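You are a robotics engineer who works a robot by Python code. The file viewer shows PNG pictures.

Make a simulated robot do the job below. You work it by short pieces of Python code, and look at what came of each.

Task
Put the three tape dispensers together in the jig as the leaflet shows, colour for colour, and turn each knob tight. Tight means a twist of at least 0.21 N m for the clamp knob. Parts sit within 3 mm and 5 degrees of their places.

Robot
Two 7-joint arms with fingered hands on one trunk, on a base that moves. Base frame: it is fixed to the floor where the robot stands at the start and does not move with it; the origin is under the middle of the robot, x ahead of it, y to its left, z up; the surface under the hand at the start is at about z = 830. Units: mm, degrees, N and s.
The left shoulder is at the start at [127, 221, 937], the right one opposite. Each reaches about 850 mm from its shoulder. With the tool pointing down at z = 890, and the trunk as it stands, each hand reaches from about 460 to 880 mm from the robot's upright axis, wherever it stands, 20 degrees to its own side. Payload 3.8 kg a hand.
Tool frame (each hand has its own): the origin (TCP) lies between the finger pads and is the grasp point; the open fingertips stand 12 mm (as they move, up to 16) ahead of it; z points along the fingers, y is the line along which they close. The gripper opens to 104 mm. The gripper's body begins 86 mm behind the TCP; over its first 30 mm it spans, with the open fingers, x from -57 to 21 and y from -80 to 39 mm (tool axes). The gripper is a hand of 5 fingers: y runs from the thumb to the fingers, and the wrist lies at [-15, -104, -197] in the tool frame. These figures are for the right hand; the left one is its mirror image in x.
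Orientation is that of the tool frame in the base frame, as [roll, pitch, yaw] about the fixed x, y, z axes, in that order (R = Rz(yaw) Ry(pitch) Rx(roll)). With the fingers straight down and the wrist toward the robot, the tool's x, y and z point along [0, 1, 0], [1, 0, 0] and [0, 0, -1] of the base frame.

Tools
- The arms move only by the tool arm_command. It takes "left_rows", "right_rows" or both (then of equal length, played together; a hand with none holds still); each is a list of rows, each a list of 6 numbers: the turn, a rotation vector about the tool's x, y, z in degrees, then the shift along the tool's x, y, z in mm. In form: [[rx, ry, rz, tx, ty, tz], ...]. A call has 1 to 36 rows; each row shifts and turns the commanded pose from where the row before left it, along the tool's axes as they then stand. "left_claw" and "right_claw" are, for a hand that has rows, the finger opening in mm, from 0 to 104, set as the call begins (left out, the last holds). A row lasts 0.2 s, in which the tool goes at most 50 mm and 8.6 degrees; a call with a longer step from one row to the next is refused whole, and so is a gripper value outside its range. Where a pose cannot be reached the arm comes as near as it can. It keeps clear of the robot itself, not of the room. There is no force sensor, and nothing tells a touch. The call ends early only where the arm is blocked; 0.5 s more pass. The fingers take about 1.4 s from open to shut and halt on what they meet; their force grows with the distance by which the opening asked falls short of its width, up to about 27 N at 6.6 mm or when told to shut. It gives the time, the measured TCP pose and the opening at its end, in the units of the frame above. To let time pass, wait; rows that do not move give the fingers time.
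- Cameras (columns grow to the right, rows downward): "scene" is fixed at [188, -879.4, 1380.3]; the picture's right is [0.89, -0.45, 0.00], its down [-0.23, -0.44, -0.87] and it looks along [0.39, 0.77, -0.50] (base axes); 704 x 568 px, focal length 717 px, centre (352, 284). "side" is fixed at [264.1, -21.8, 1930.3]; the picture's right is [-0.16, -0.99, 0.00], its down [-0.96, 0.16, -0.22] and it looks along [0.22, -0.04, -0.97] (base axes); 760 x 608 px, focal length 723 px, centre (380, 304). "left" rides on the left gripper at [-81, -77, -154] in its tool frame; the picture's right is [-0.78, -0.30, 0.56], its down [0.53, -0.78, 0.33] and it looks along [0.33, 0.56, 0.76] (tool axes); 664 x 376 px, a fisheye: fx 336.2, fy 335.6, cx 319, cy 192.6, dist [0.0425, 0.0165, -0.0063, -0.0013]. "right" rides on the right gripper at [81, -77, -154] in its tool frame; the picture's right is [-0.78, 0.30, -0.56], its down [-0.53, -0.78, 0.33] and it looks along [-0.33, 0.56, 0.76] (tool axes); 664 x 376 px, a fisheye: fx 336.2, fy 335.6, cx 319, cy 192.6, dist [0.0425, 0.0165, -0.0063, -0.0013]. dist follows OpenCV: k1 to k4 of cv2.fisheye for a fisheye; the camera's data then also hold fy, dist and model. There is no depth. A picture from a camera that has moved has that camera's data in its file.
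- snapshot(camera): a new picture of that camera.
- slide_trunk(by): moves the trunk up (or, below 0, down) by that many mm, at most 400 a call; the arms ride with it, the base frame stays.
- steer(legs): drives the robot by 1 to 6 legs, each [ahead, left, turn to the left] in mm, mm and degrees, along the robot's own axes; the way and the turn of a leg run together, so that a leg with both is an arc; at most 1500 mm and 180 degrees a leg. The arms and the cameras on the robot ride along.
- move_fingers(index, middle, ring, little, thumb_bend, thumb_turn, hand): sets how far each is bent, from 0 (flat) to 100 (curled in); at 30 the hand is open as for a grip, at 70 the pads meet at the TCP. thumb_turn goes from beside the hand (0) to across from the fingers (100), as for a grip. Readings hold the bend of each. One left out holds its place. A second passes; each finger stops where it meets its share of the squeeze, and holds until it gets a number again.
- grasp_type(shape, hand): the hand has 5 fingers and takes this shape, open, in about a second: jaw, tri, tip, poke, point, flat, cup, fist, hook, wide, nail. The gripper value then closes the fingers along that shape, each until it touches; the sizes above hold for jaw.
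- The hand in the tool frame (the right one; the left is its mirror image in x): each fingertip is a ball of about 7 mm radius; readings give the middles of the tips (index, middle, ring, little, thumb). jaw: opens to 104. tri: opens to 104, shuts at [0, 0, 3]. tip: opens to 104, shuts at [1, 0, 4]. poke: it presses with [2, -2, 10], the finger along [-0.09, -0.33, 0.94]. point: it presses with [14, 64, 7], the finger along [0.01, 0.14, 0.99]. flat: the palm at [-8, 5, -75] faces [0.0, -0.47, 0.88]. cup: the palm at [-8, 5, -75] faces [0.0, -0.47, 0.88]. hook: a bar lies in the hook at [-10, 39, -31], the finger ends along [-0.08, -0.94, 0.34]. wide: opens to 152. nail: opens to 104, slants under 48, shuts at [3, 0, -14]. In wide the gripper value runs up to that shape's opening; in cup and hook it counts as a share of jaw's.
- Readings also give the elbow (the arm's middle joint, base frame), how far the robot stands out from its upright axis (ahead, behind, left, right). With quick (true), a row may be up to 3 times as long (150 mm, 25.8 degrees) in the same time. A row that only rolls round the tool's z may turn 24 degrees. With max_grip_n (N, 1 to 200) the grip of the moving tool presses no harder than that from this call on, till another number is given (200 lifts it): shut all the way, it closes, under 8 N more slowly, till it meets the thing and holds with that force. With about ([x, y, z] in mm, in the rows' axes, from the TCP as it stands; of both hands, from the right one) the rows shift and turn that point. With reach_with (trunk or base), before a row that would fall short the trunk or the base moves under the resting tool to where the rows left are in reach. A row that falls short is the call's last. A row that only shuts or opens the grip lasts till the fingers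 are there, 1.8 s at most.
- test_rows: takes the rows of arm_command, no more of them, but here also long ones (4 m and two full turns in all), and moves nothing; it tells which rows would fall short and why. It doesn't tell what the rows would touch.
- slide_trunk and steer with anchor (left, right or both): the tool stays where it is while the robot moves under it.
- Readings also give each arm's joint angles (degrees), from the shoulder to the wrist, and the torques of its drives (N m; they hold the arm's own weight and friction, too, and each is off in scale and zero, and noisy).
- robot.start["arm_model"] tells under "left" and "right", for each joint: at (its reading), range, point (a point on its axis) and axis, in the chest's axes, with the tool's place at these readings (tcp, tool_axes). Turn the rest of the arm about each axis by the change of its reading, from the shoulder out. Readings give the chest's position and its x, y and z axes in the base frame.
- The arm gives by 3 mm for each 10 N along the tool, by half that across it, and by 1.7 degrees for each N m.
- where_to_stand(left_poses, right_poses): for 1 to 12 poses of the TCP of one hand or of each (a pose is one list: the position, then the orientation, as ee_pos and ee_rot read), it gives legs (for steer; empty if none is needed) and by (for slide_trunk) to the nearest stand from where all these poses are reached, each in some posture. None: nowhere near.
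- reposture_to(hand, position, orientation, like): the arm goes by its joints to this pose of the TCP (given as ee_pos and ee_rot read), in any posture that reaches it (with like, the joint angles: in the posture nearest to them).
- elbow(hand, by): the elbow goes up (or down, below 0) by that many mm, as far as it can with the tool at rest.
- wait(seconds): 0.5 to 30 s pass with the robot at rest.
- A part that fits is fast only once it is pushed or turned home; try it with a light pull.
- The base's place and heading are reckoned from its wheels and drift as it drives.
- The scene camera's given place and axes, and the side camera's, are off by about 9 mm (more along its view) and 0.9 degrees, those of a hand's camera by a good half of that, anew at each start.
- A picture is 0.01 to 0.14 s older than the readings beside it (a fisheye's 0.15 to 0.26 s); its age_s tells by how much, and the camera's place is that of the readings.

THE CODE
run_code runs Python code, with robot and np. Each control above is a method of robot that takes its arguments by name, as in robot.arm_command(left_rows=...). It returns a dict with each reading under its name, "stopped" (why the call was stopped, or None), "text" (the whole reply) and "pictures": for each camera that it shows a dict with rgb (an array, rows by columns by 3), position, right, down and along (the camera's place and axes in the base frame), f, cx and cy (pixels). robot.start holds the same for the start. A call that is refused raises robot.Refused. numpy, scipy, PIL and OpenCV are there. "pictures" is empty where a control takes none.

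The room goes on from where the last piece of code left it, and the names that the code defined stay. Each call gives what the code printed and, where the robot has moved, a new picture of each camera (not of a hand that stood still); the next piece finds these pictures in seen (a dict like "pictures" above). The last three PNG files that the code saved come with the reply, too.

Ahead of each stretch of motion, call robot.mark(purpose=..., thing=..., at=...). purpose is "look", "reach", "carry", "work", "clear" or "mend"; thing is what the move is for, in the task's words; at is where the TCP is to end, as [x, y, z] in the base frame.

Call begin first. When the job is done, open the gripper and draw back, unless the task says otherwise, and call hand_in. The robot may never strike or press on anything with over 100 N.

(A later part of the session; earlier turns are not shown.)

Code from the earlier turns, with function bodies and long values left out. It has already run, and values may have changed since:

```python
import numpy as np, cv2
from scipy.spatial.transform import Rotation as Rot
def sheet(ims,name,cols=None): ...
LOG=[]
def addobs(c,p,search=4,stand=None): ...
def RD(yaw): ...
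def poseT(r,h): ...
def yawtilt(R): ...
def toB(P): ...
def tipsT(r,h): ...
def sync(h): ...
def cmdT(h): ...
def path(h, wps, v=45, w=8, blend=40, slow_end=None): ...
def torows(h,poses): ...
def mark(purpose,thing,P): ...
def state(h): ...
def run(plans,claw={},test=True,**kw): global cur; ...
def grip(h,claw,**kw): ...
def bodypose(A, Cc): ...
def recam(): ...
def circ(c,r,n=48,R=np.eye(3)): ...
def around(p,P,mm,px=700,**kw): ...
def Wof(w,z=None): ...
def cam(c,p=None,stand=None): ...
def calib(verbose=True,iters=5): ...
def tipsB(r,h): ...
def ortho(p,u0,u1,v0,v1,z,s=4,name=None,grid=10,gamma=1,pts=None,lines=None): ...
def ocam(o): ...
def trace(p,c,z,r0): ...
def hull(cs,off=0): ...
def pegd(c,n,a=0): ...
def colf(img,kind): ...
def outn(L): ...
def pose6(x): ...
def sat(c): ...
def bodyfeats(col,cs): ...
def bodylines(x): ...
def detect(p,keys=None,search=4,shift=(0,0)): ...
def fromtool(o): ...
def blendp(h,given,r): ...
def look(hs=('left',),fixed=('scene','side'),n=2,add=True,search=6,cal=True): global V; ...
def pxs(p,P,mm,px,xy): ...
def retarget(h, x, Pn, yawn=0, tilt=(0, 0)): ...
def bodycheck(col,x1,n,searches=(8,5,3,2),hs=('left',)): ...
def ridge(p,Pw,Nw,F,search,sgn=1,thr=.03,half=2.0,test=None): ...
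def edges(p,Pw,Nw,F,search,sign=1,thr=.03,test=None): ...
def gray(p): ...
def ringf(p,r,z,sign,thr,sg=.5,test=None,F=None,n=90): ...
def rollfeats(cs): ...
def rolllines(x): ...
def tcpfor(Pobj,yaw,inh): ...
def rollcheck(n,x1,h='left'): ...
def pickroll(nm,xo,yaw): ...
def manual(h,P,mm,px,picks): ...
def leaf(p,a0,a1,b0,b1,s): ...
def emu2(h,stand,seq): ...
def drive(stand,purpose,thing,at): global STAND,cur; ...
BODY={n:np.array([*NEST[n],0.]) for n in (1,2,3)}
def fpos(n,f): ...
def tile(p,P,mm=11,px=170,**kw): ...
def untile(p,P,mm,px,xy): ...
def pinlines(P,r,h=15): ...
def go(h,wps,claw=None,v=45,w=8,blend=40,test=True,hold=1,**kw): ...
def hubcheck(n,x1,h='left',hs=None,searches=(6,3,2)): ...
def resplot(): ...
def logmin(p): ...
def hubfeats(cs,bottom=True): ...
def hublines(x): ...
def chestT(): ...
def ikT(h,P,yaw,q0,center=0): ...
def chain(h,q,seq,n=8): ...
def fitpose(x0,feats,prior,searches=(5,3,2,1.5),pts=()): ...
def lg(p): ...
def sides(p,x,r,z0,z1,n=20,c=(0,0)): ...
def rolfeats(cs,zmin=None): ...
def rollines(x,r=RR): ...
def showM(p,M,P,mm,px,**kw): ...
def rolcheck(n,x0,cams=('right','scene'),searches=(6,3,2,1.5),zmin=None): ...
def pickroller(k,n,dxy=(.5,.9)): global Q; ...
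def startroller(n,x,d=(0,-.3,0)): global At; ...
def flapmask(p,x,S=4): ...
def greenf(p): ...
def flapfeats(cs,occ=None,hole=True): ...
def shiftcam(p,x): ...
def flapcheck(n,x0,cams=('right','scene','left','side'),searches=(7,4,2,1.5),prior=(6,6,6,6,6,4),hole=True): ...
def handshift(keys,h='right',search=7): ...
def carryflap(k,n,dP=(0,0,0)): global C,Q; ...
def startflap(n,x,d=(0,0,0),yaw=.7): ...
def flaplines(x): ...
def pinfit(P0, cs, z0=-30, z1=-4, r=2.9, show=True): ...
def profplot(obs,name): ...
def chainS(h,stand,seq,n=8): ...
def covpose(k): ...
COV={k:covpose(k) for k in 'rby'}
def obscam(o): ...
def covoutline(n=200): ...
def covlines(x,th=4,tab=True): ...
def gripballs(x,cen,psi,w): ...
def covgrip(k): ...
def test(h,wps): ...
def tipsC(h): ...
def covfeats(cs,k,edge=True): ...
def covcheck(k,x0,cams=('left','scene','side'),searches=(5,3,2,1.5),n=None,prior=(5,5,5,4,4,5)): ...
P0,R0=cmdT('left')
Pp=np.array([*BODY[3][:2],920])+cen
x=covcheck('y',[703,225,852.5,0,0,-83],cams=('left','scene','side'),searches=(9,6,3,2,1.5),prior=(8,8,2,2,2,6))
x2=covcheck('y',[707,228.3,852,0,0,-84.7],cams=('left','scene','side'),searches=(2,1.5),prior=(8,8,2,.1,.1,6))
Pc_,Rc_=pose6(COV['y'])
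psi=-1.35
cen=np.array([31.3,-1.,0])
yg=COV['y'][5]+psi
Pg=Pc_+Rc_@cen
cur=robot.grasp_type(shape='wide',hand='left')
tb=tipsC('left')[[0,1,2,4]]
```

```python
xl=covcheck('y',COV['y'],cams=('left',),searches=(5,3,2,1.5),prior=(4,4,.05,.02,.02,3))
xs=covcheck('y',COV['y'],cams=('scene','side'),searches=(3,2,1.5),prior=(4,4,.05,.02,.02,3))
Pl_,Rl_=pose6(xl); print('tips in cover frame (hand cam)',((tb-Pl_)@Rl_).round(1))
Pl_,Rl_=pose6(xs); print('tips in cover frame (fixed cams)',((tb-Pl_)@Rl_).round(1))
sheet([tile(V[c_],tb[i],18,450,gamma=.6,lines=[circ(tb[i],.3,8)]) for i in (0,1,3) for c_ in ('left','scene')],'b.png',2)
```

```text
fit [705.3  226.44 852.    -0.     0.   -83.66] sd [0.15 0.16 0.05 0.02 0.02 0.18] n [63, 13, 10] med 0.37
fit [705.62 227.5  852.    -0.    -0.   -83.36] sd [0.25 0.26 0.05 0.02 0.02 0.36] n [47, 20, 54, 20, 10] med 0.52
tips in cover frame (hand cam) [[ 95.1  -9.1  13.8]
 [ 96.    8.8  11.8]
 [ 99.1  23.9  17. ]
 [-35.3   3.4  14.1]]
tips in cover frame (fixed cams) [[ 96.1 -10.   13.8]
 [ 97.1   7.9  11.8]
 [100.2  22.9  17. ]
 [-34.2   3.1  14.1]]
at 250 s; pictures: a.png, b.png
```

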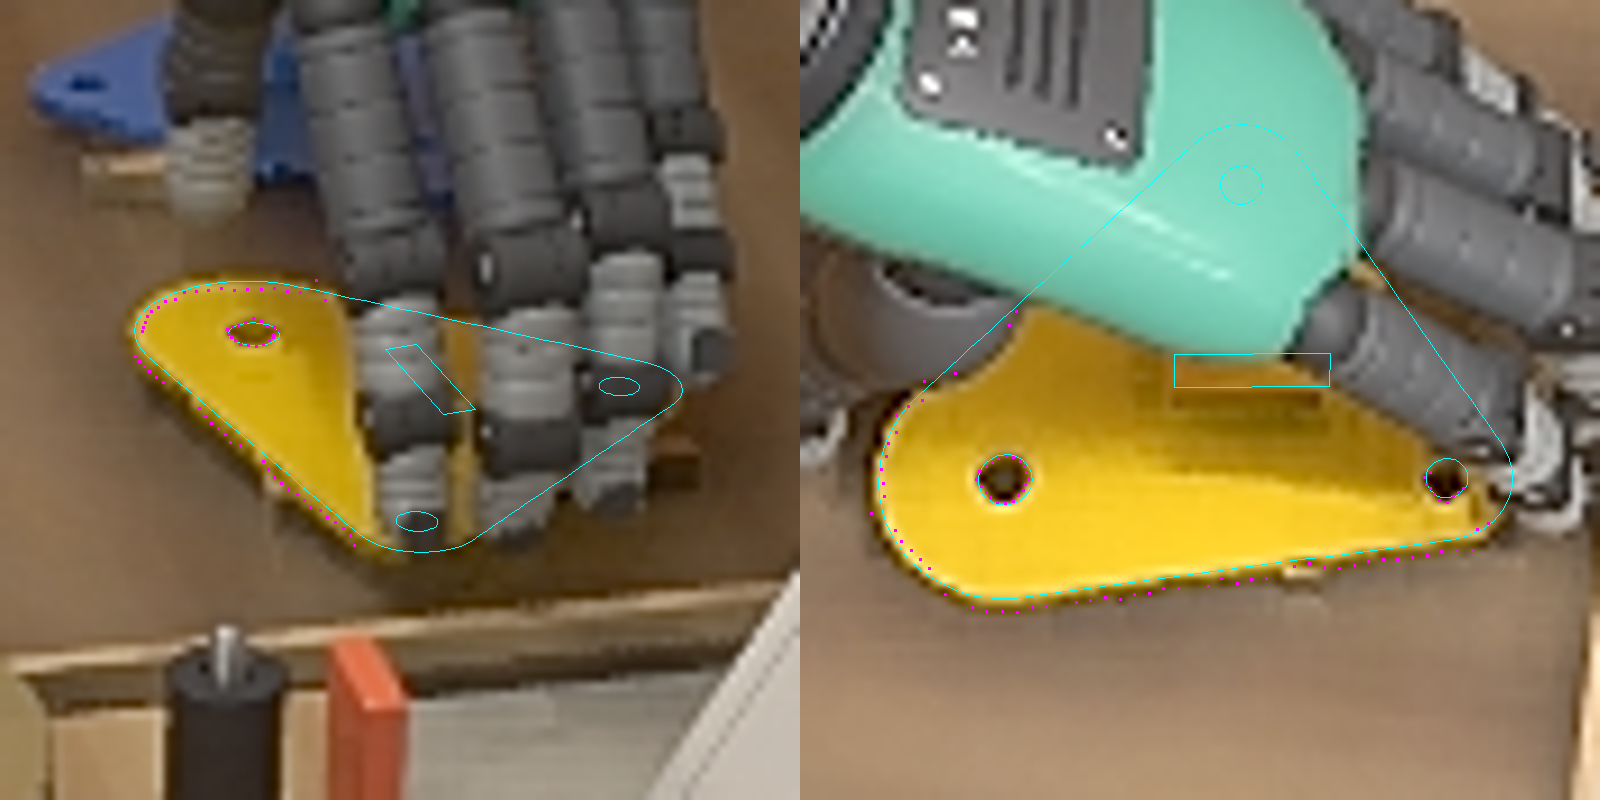

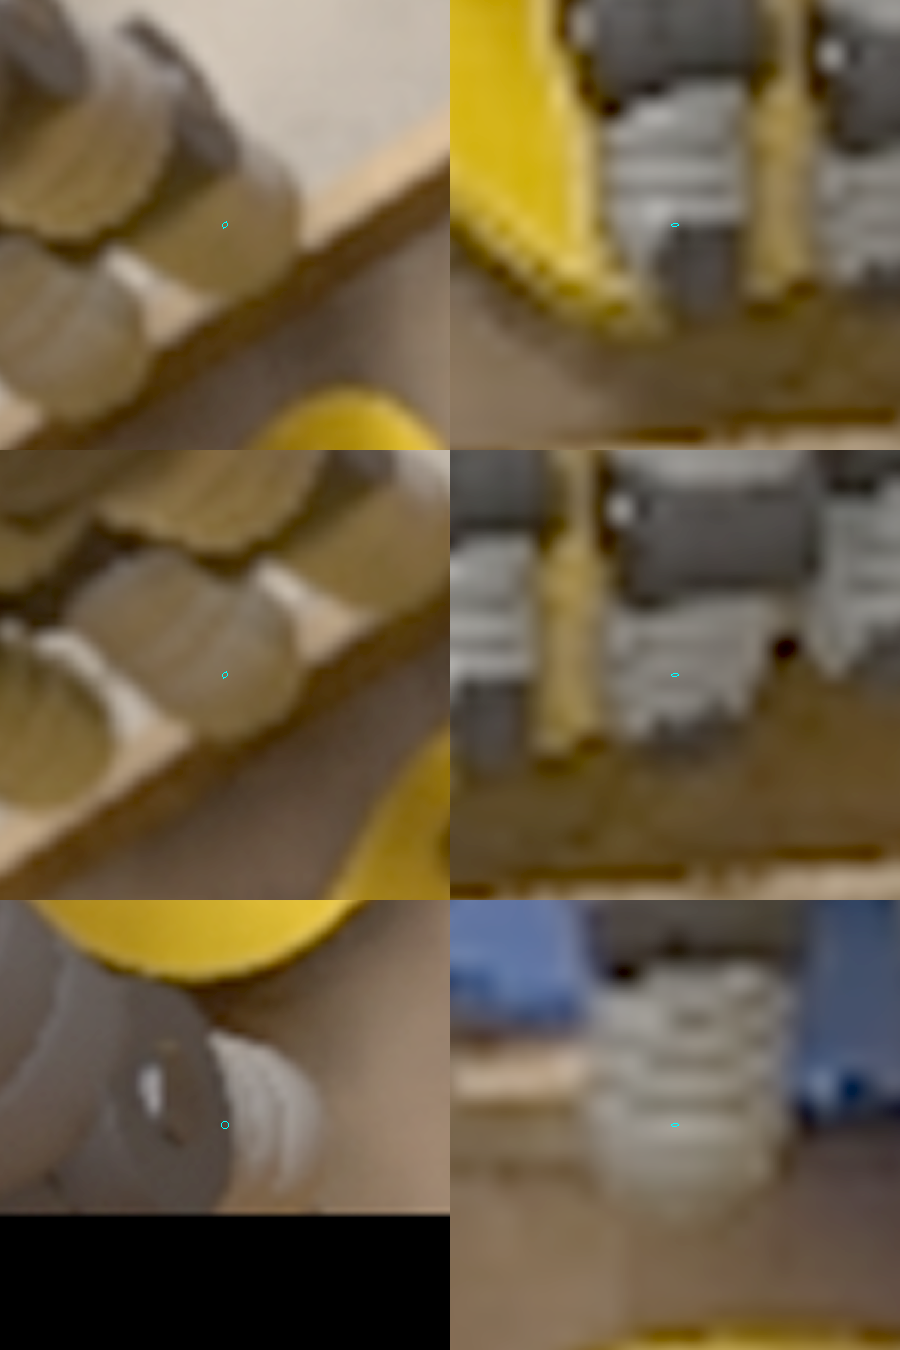

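```python
COV['y']=(xl+xs)/2; Pc_,Rc_=pose6(COV['y']); cen=np.array([30.6,-1.,0]); yg=COV['y'][5]+psi; Pg=Pc_+Rc_@cen
Rg=RD(yg)@Rot.from_rotvec(np.radians([-.6,0,0])).as_matrix(); print((Rg@[0,-60,0]).round(2))
go('left',[([Pg[0],Pg[1],861],Rg),([Pg[0],Pg[1],851.8],Rg)],claw=113,v=5,blend=2,hold=1)
grip('left',96,max_grip_n=5)
look(('left',))
x=covcheck('y',COV['y'],cams=('left','scene','side'),searches=(4,2,1.5))
tb=tipsC('left')[[0,1,2,4]]; Pc_,Rc_=pose6(x); print('tips in cover frame',((tb-Pc_)@Rc_).round(1)); print(cur['left_joint torques'],LOG[-3]['left_joint torques'])
```

```text
[-5.38 59.76 -0.63]
5 rows left P [707.7 196.  851.9] yaw/tilt [-84.75  -0.24  -0.62] meas-cmd [-0.24 -0.47  0.13] [-0.03  0.3   0.1 ] gap 114.2 elb [ 406.  424. 1050.] q [ 92.  74. -79.  80. 120. -71. -64.] t 251.5
1 rows left P [706.7 196.1 851.7] yaw/tilt [-84.65  -0.03  -0.71] meas-cmd [-1.21 -0.32 -0.07] [-0.11  0.09  0.2 ] gap 101.0 elb [ 403.  423. 1046.] q [ 92.  74. -79.  80. 120. -70. -64.] t 252.4
tips [[-6.2, 60.3, 2.0], [10.5, 59.4, 3.4], [27.4, 55.5, 0.3], [42.6, 53.4, -17.9], [-0.1, -62.0, 0.0]] bend [29.0, 30.0, 33.0, 33.0, 3.0, 97.0]
fit [705.47 228.02 851.31  -6.5   -0.36 -82.07] sd [0.2  0.14 0.3  1.3  0.4  0.29] n [50, 11, 2, 43, 17, 38, 19] med 0.37
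tips in cover frame [[ 91.7 -11.9  -2.8]
 [ 91.6   4.9  -2.3]
 [ 88.4  21.5   2.7]
 [-30.2  -0.4  -0.2]]
[11.33, 2.99, 5.91, 1.38, 0.55, 0.23, -0.1] [13.41, 2.95, 6.93, 0.89, 0.67, 0.35, -0.09]
at 252 s; pictures: scene, left, side, a.png
```

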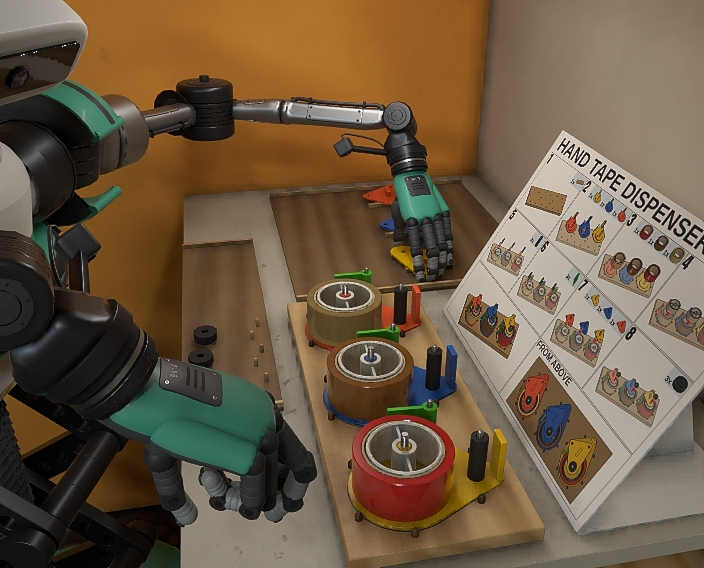

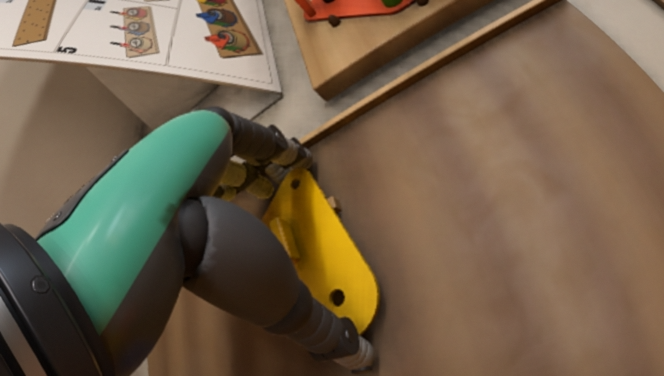

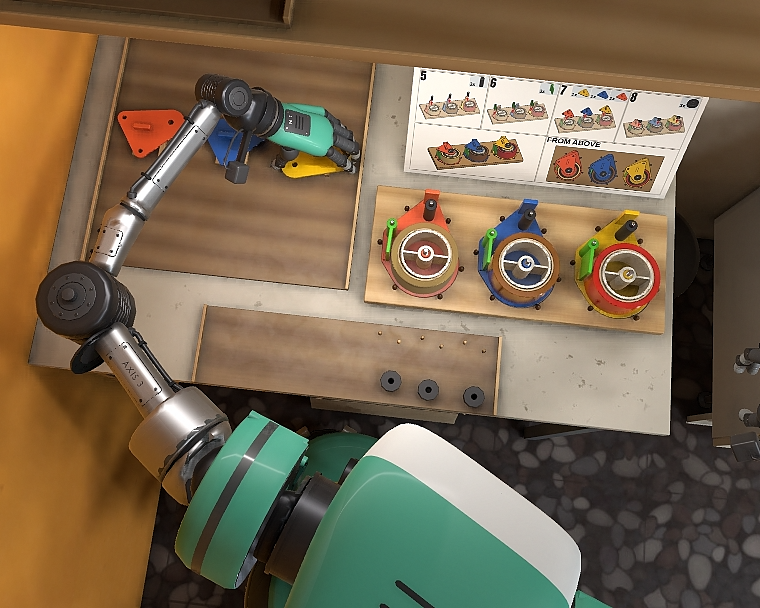

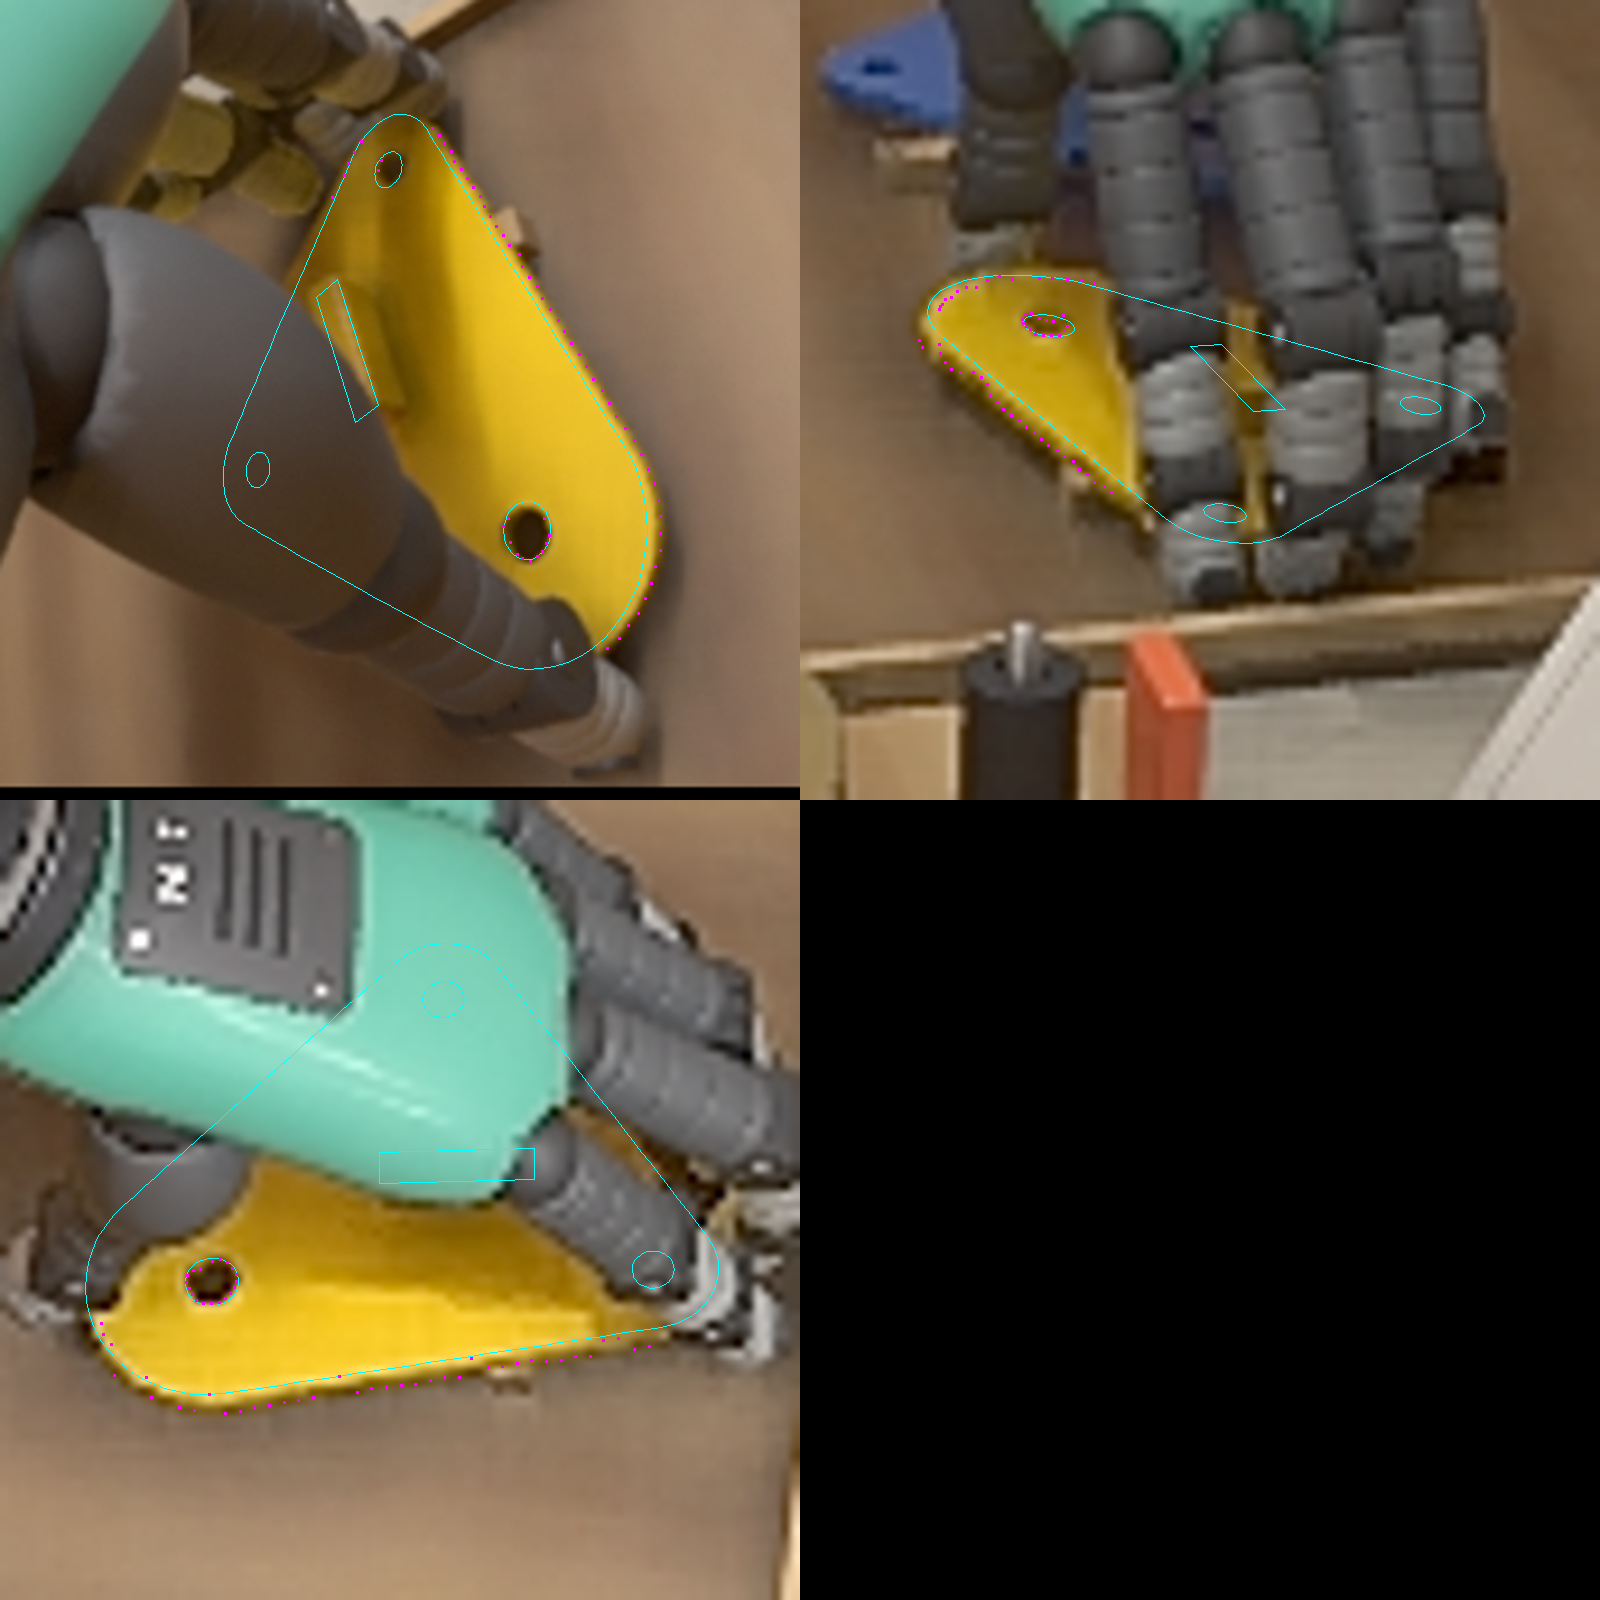

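```python
print([ (r['left_bend'],r['left_fingertips'][4]) for r in LOG[-8:]])
x=covcheck('y',COV['y'],cams=('left','scene','side'),searches=(4,2,1.5),prior=(4,4,2,.03,2,3))
Pc_,Rc_=pose6(x); print('tips in cover frame',((tb-Pc_)@Rc_).round(1))
sheet([tile(V[c_],tb[3]+[0,-4,8],30,600,gamma=.6,lines=[circ(tb[3],.3,8)]+covlines(x,4,False)[3:]) for c_ in ('left','scene','side')],'a.png',3)
```

```text
[([32.0, 30.0, 95.0, 96.0, 30.0, 97.0], [-0.6, -60.5, 2.4]), ([32.0, 33.0, 95.0, 96.0, 34.0, 98.0], [0.1, -56.7, 1.7]), ([36.0, 36.0, 95.0, 96.0, 36.0, 98.0], [0.3, -51.7, 3.9]), ([36.0, 37.0, 95.0, 96.0, 37.0, 98.0], [0.3, -51.7, 3.9]), ([16.0, 17.0, 19.0, 14.0, 0.0, 100.0], [0.5, -83.5, -14.1]), ([28.0, 27.0, 25.0, 21.0, 11.0, 98.0], [0.3, -66.1, -2.0]), ([29.0, 28.0, 27.0, 25.0, 38.0, 97.0], [0.4, -62.5, -1.2]), ([29.0, 30.0, 33.0, 33.0, 3.0, 97.0], [-0.1, -62.0, 0.0])]
fit [705.97 228.2  851.42  -0.     0.07 -82.5 ] sd [0.18 0.13 0.29 0.03 0.35 0.27] n [49, 12, 1, 41, 17, 38, 19] med 0.51
tips in cover frame [[ 91.9 -11.9  -0.8]
 [ 91.7   4.8  -2.3]
 [ 88.4  21.8   0.7]
 [-30.1  -1.2  -0.5]]
at 252 s; pictures: a.png
```

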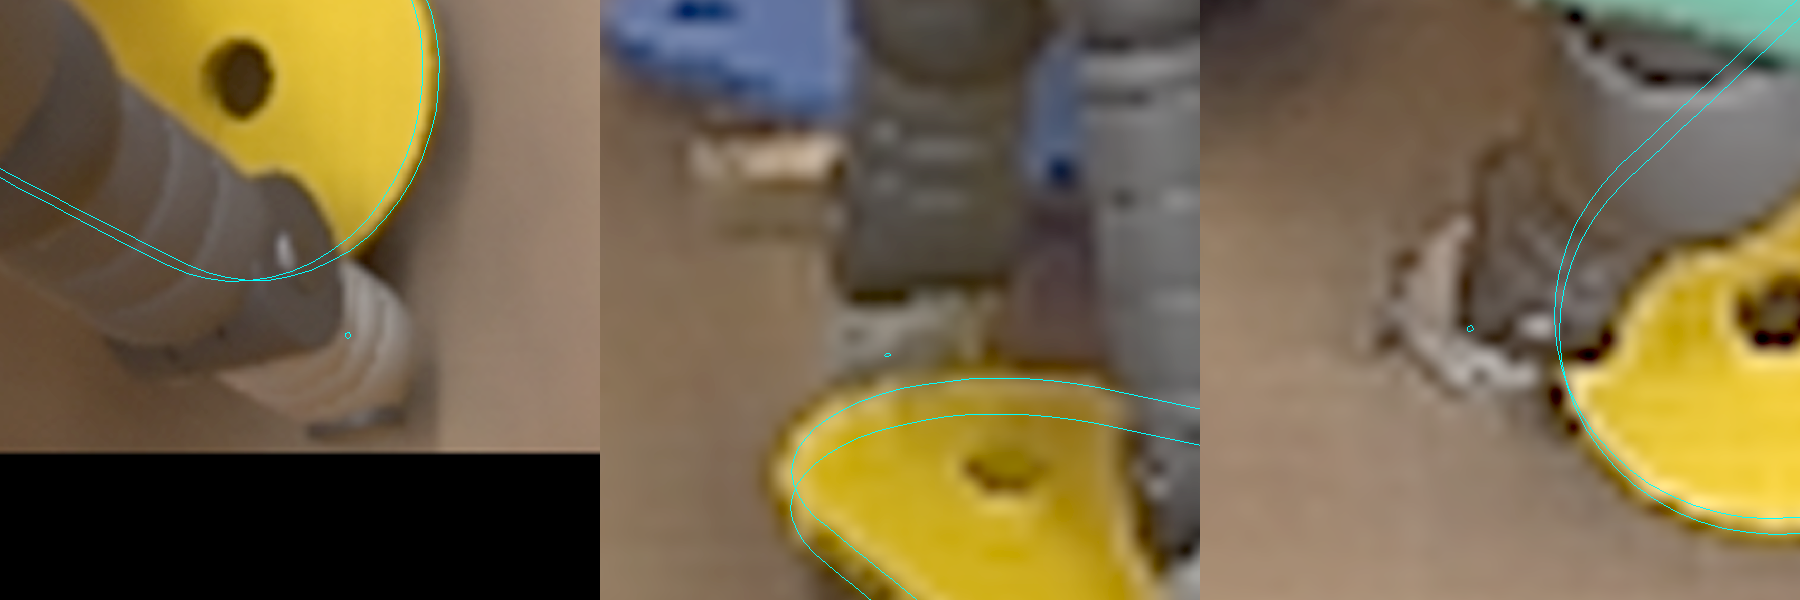

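```python
run({'left':[cmdT('left')]},{'left':114},False)
Pc_,Rc_=pose6(np.array([x[0],x[1],852,0,0,x[5]])); TAB=np.array([42.7,16.,0]); Pt_=Pc_+Rc_@TAB; yg=x[5]; print(Pt_,yg)
mark('mend','yellow cover',Pt_)
P0,R0=cmdT('left')
go('left',[(P0+[0,0,25],R0),(Pt_+[0,0,38],yg)],v=20,blend=10,hold=0)
cur=robot.grasp_type(shape='nail',hand='left'); LOG.append(cur); print(cur['left_fingertips'])
go('left',[(Pt_+[0,0,22],yg)],claw=38,v=3.2,hold=2)
print(cur['left_fingertips'],cur['left_finger_gap'],cur['left_bend'])
look(('left',))
x=covcheck('y',[x[0],x[1],852,0,0,x[5]],cams=('left','scene','side'),searches=(4,2,1.5),prior=(4,4,2,.03,.03,3))
tb=tipsC('left'); Pc_,Rc_=pose6(x); print('tips in cover frame',((tb-Pc_)@Rc_).round(1))
sheet([tile(V[c_],Pt_+[0,0,15],45,600,gamma=.7,lines=covlines(x,0),lines2=[circ(b,.5,8) for b in tb]) for c_ in ('left','scene','side')],'b.png',3)
```

```text
1 rows left P [707.5 195.2 851.4] yaw/tilt [-84.65  -0.23  -0.72] meas-cmd [-0.43 -1.25 -0.37] [-0.13  0.29  0.2 ] gap 113.3 elb [ 404.  426. 1048.] q [ 92.  74. -79.  80. 120. -70. -64.] t 253.9
[727.41 187.96 852.  ] -82.49668785633202
4 rows left P [728.9 187.  888.9] yaw/tilt [-82.55  -0.     0.  ] meas-cmd [ 1.45 -0.92 -1.07] [ 0.    0.   -0.06] gap 113.3 elb [ 421.  411. 1058.] q [102.  70. -83.  76. 119. -74. -59.] t 255.2
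[[-1.2, 58.2, 1.6], [9.7, -2.1, -42.0], [24.1, -7.4, -52.9], [36.3, -9.0, -55.6], [0.0, -60.2, 0.8]]
9 rows left P [730.1 187.3 873.3] yaw/tilt [-82.55  -0.     0.  ] meas-cmd [ 2.73 -0.67 -0.67] [ 0.    0.   -0.06] gap 38.7 elb [ 421.  411. 1053.] q [100.  70. -83.  76. 119. -72. -61.] t 258.4
[[-1.9, 25.1, -14.0], [8.7, -3.3, -47.0], [25.3, -7.4, -56.4], [37.1, -7.6, -62.0], [-1.3, -27.2, -15.3]] 38.7 [66.0, 93.0, 95.0, 96.0, 44.0, 100.0]
fit [705.94 227.47 852.2    0.    -0.01 -82.59] sd [0.14 0.11 0.15 0.03 0.04 0.18] n [89, 14, 14, 7, 74, 20, 20, 10, 68, 20, 20] med 0.68
tips in cover frame [[68.1 16.9 35.1]
 [39.7 27.5 68.1]
 [35.6 44.1 77.5]
 [35.4 55.9 83.1]
 [15.8 17.5 36.4]]
at 258 s; pictures: scene, left, side, a.png, b.png
```

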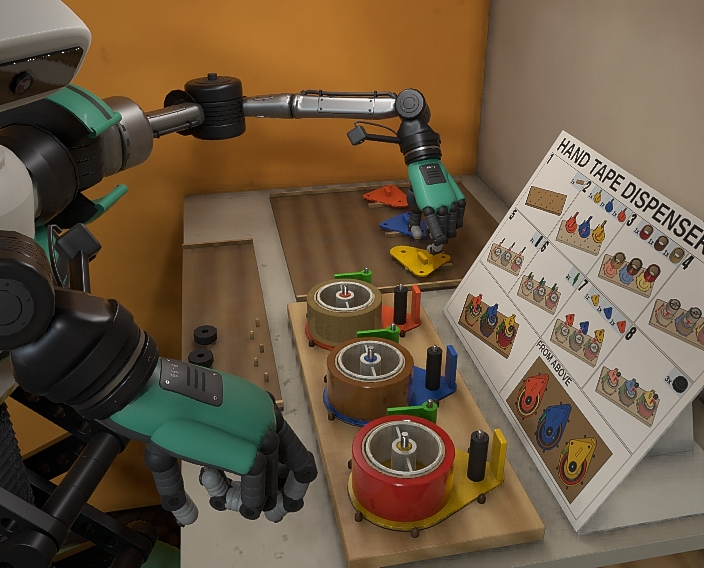

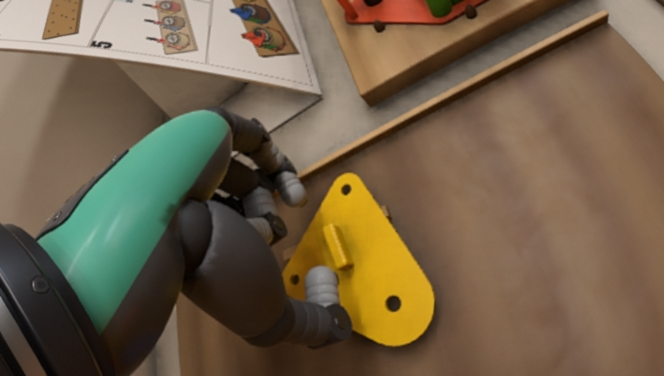

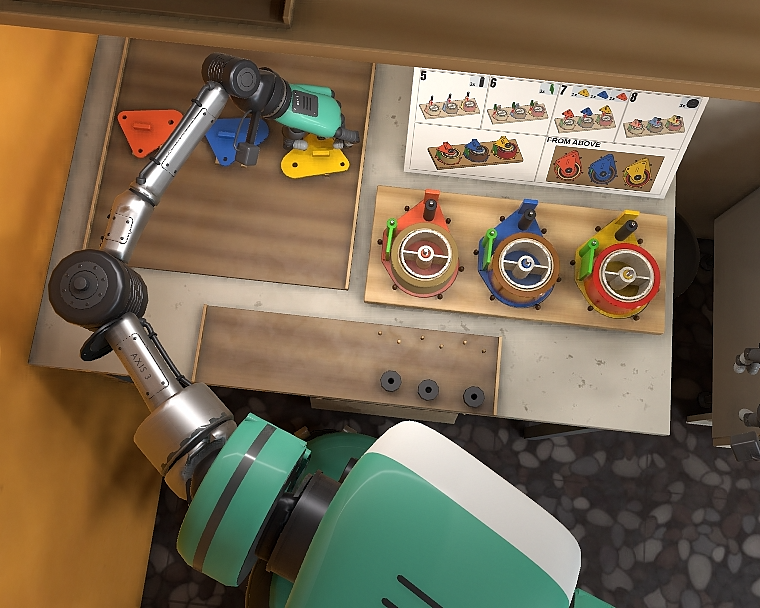

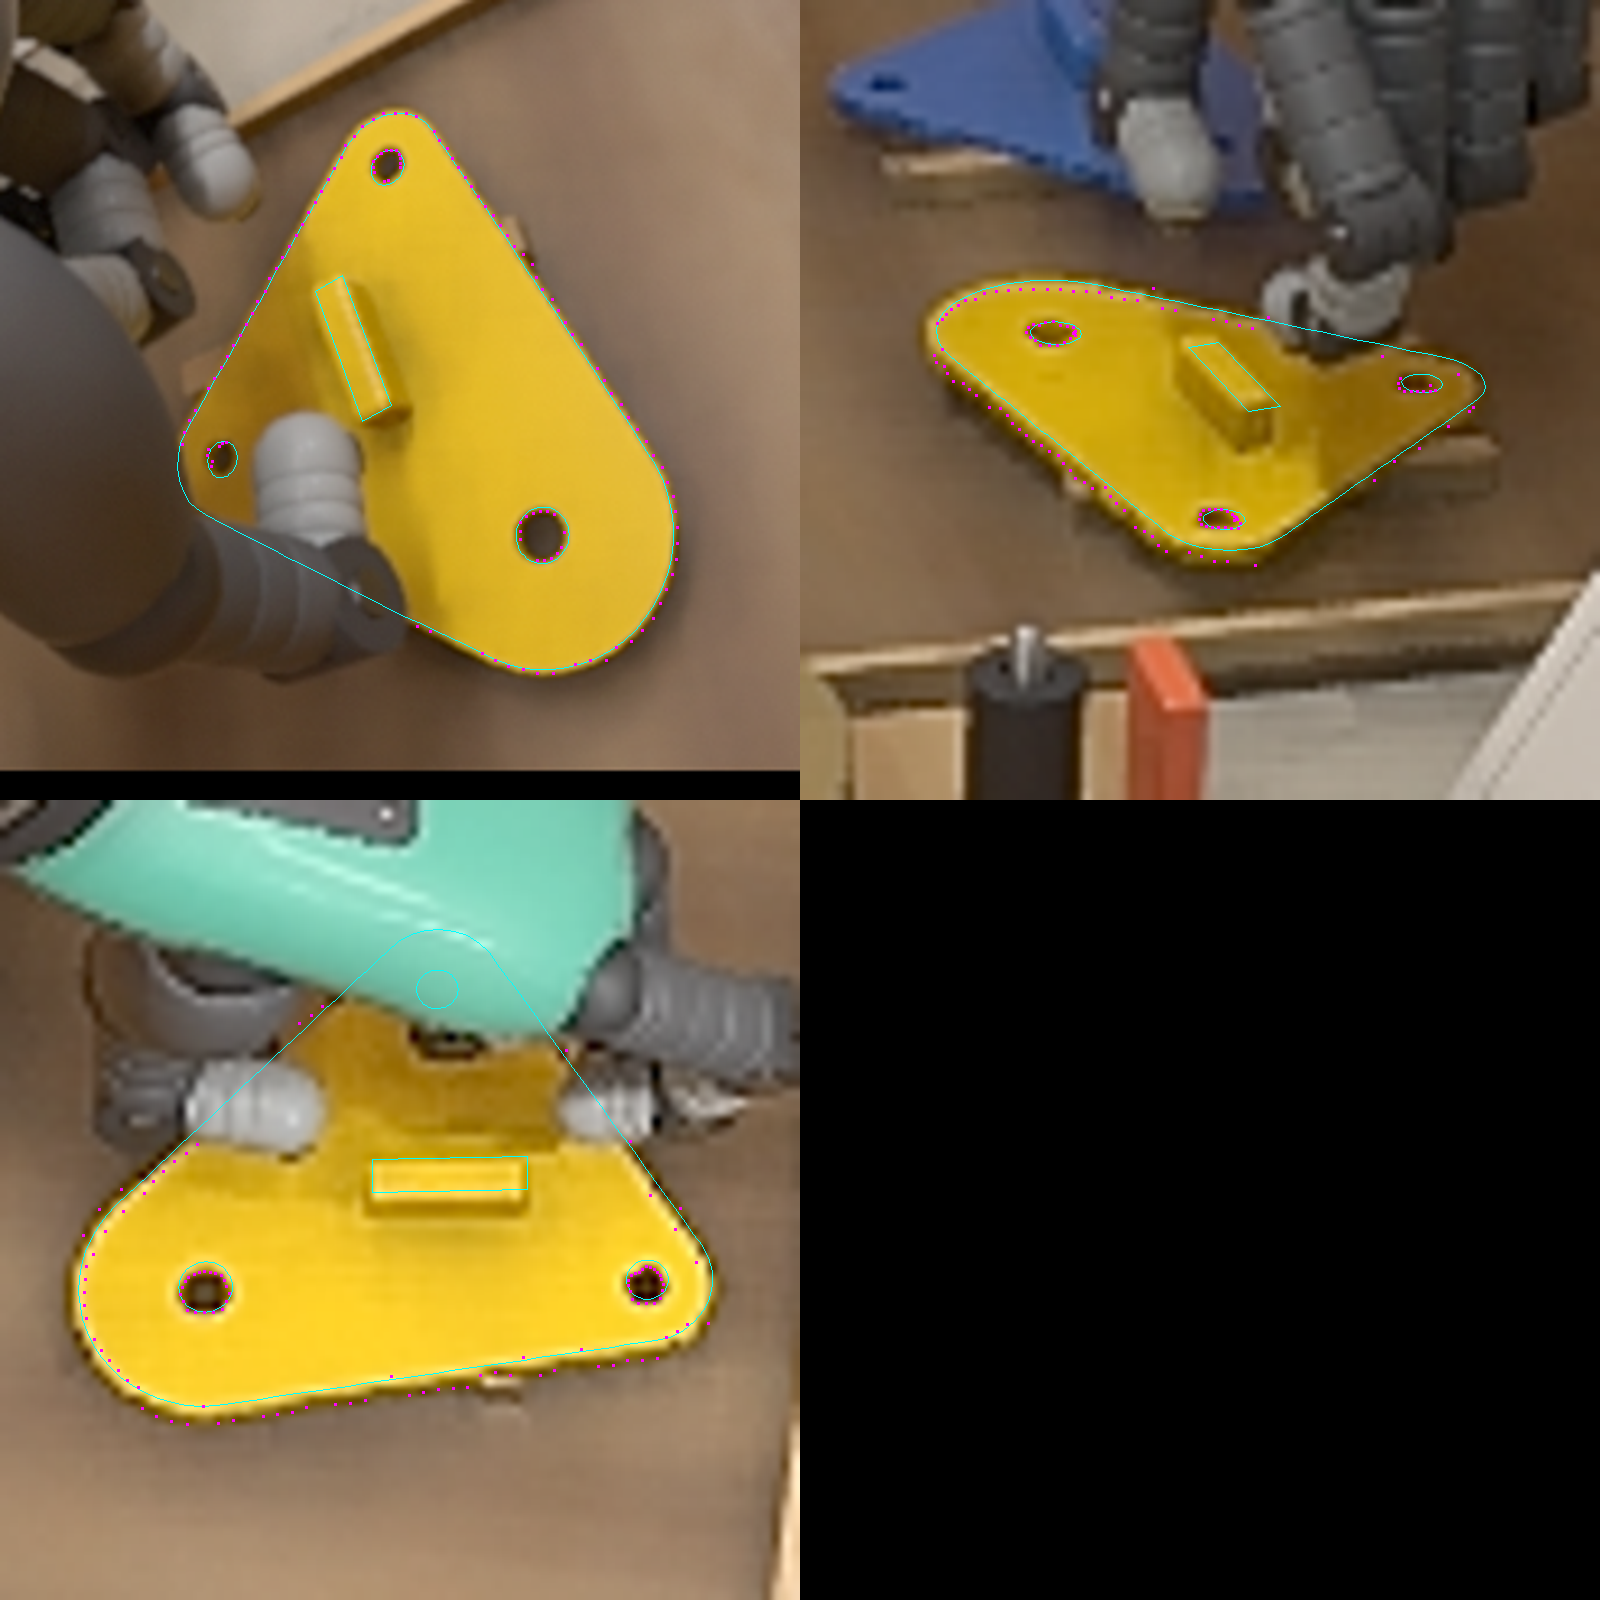

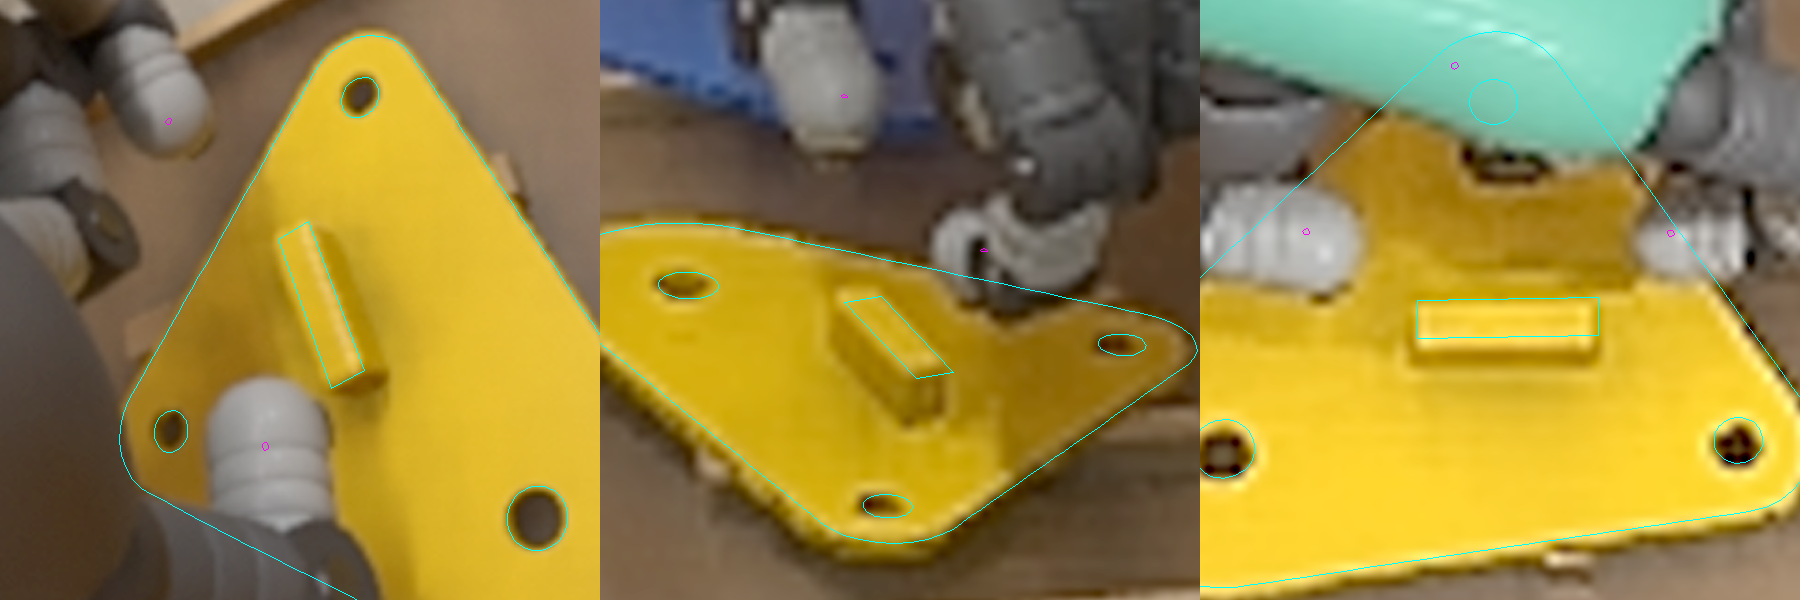

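```python
P0,R0=cmdT('left'); P1=P0+Rc_@[.7,-.6,0]; P2=P1+[0,0,-29.3]
go('left',[(P1+[0,0,-20],R0),(P2,R0)],v=[12,5],blend=3,hold=1); print(cur['left_joint torques'],LOG[-2]['left_joint torques'])
grip('left',0,max_grip_n=6); print(cur['left_joint torques'])
look(('left',))
x=covcheck('y',x,cams=('left','scene','side'),searches=(4,2,1.5),prior=(4,4,2,2,2,3))
tb=tipsC('left'); Pc_,Rc_=pose6(x); print('tips in cover frame',((tb-Pc_)@Rc_).round(1))
sheet([tile(V[c_],Pt_+[0,0,5],35,600,gamma=.7,lines=covlines(x,0),lines2=[circ(b,.5,8) for b in tb]) for c_ in ('left','scene','side')],'b.png',3)
```

```text
6 rows left P [726.1 184.1 846.2] yaw/tilt [-82.55   0.11  -0.09] meas-cmd [-0.76 -3.08  1.53] [-0.09 -0.11 -0.06] gap 39.7 elb [ 420.  412. 1044.] q [ 96.  70. -83.  76. 120. -69. -62.] t 259.8
[11.79, 2.77, 5.27, 1.19, 0.2, 0.16, -0.07] [14.0, 1.99, 6.63, 0.62, 0.58, 0.37, -0.07]
1 rows left P [725.8 184.2 846.3] yaw/tilt [-82.55   0.03  -0.2 ] meas-cmd [-1.1  -2.97  1.63] [-0.2  -0.03 -0.06] gap 31.3 elb [ 420.  412. 1044.] q [ 96.  70. -83.  76. 120. -69. -62.] t 260.6
tips [[-1.8, 20.0, -14.2], [8.7, -3.3, -47.0], [25.3, -7.4, -56.4], [37.1, -7.6, -62.0], [-1.0, -24.7, -15.5]] bend [71.0, 93.0, 95.0, 96.0, 47.0, 100.0]
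[11.65, 2.26, 5.15, 0.61, 0.05, 0.21, -0.11]
fit [704.33 227.51 852.1   -6.28  -0.66 -83.33] sd [0.16 0.1  0.25 1.16 0.23 0.19] n [64, 16, 15, 57, 20, 20, 54, 20, 20] med 0.41
tips in cover frame [[65.6 13.8  9.3]
 [42.4 20.3 43.2]
 [38.2 35.7 54.4]
 [37.8 46.9 61.3]
 [20.9 13.8 11. ]]
at 261 s; pictures: scene, left, side, a.png, b.png
```

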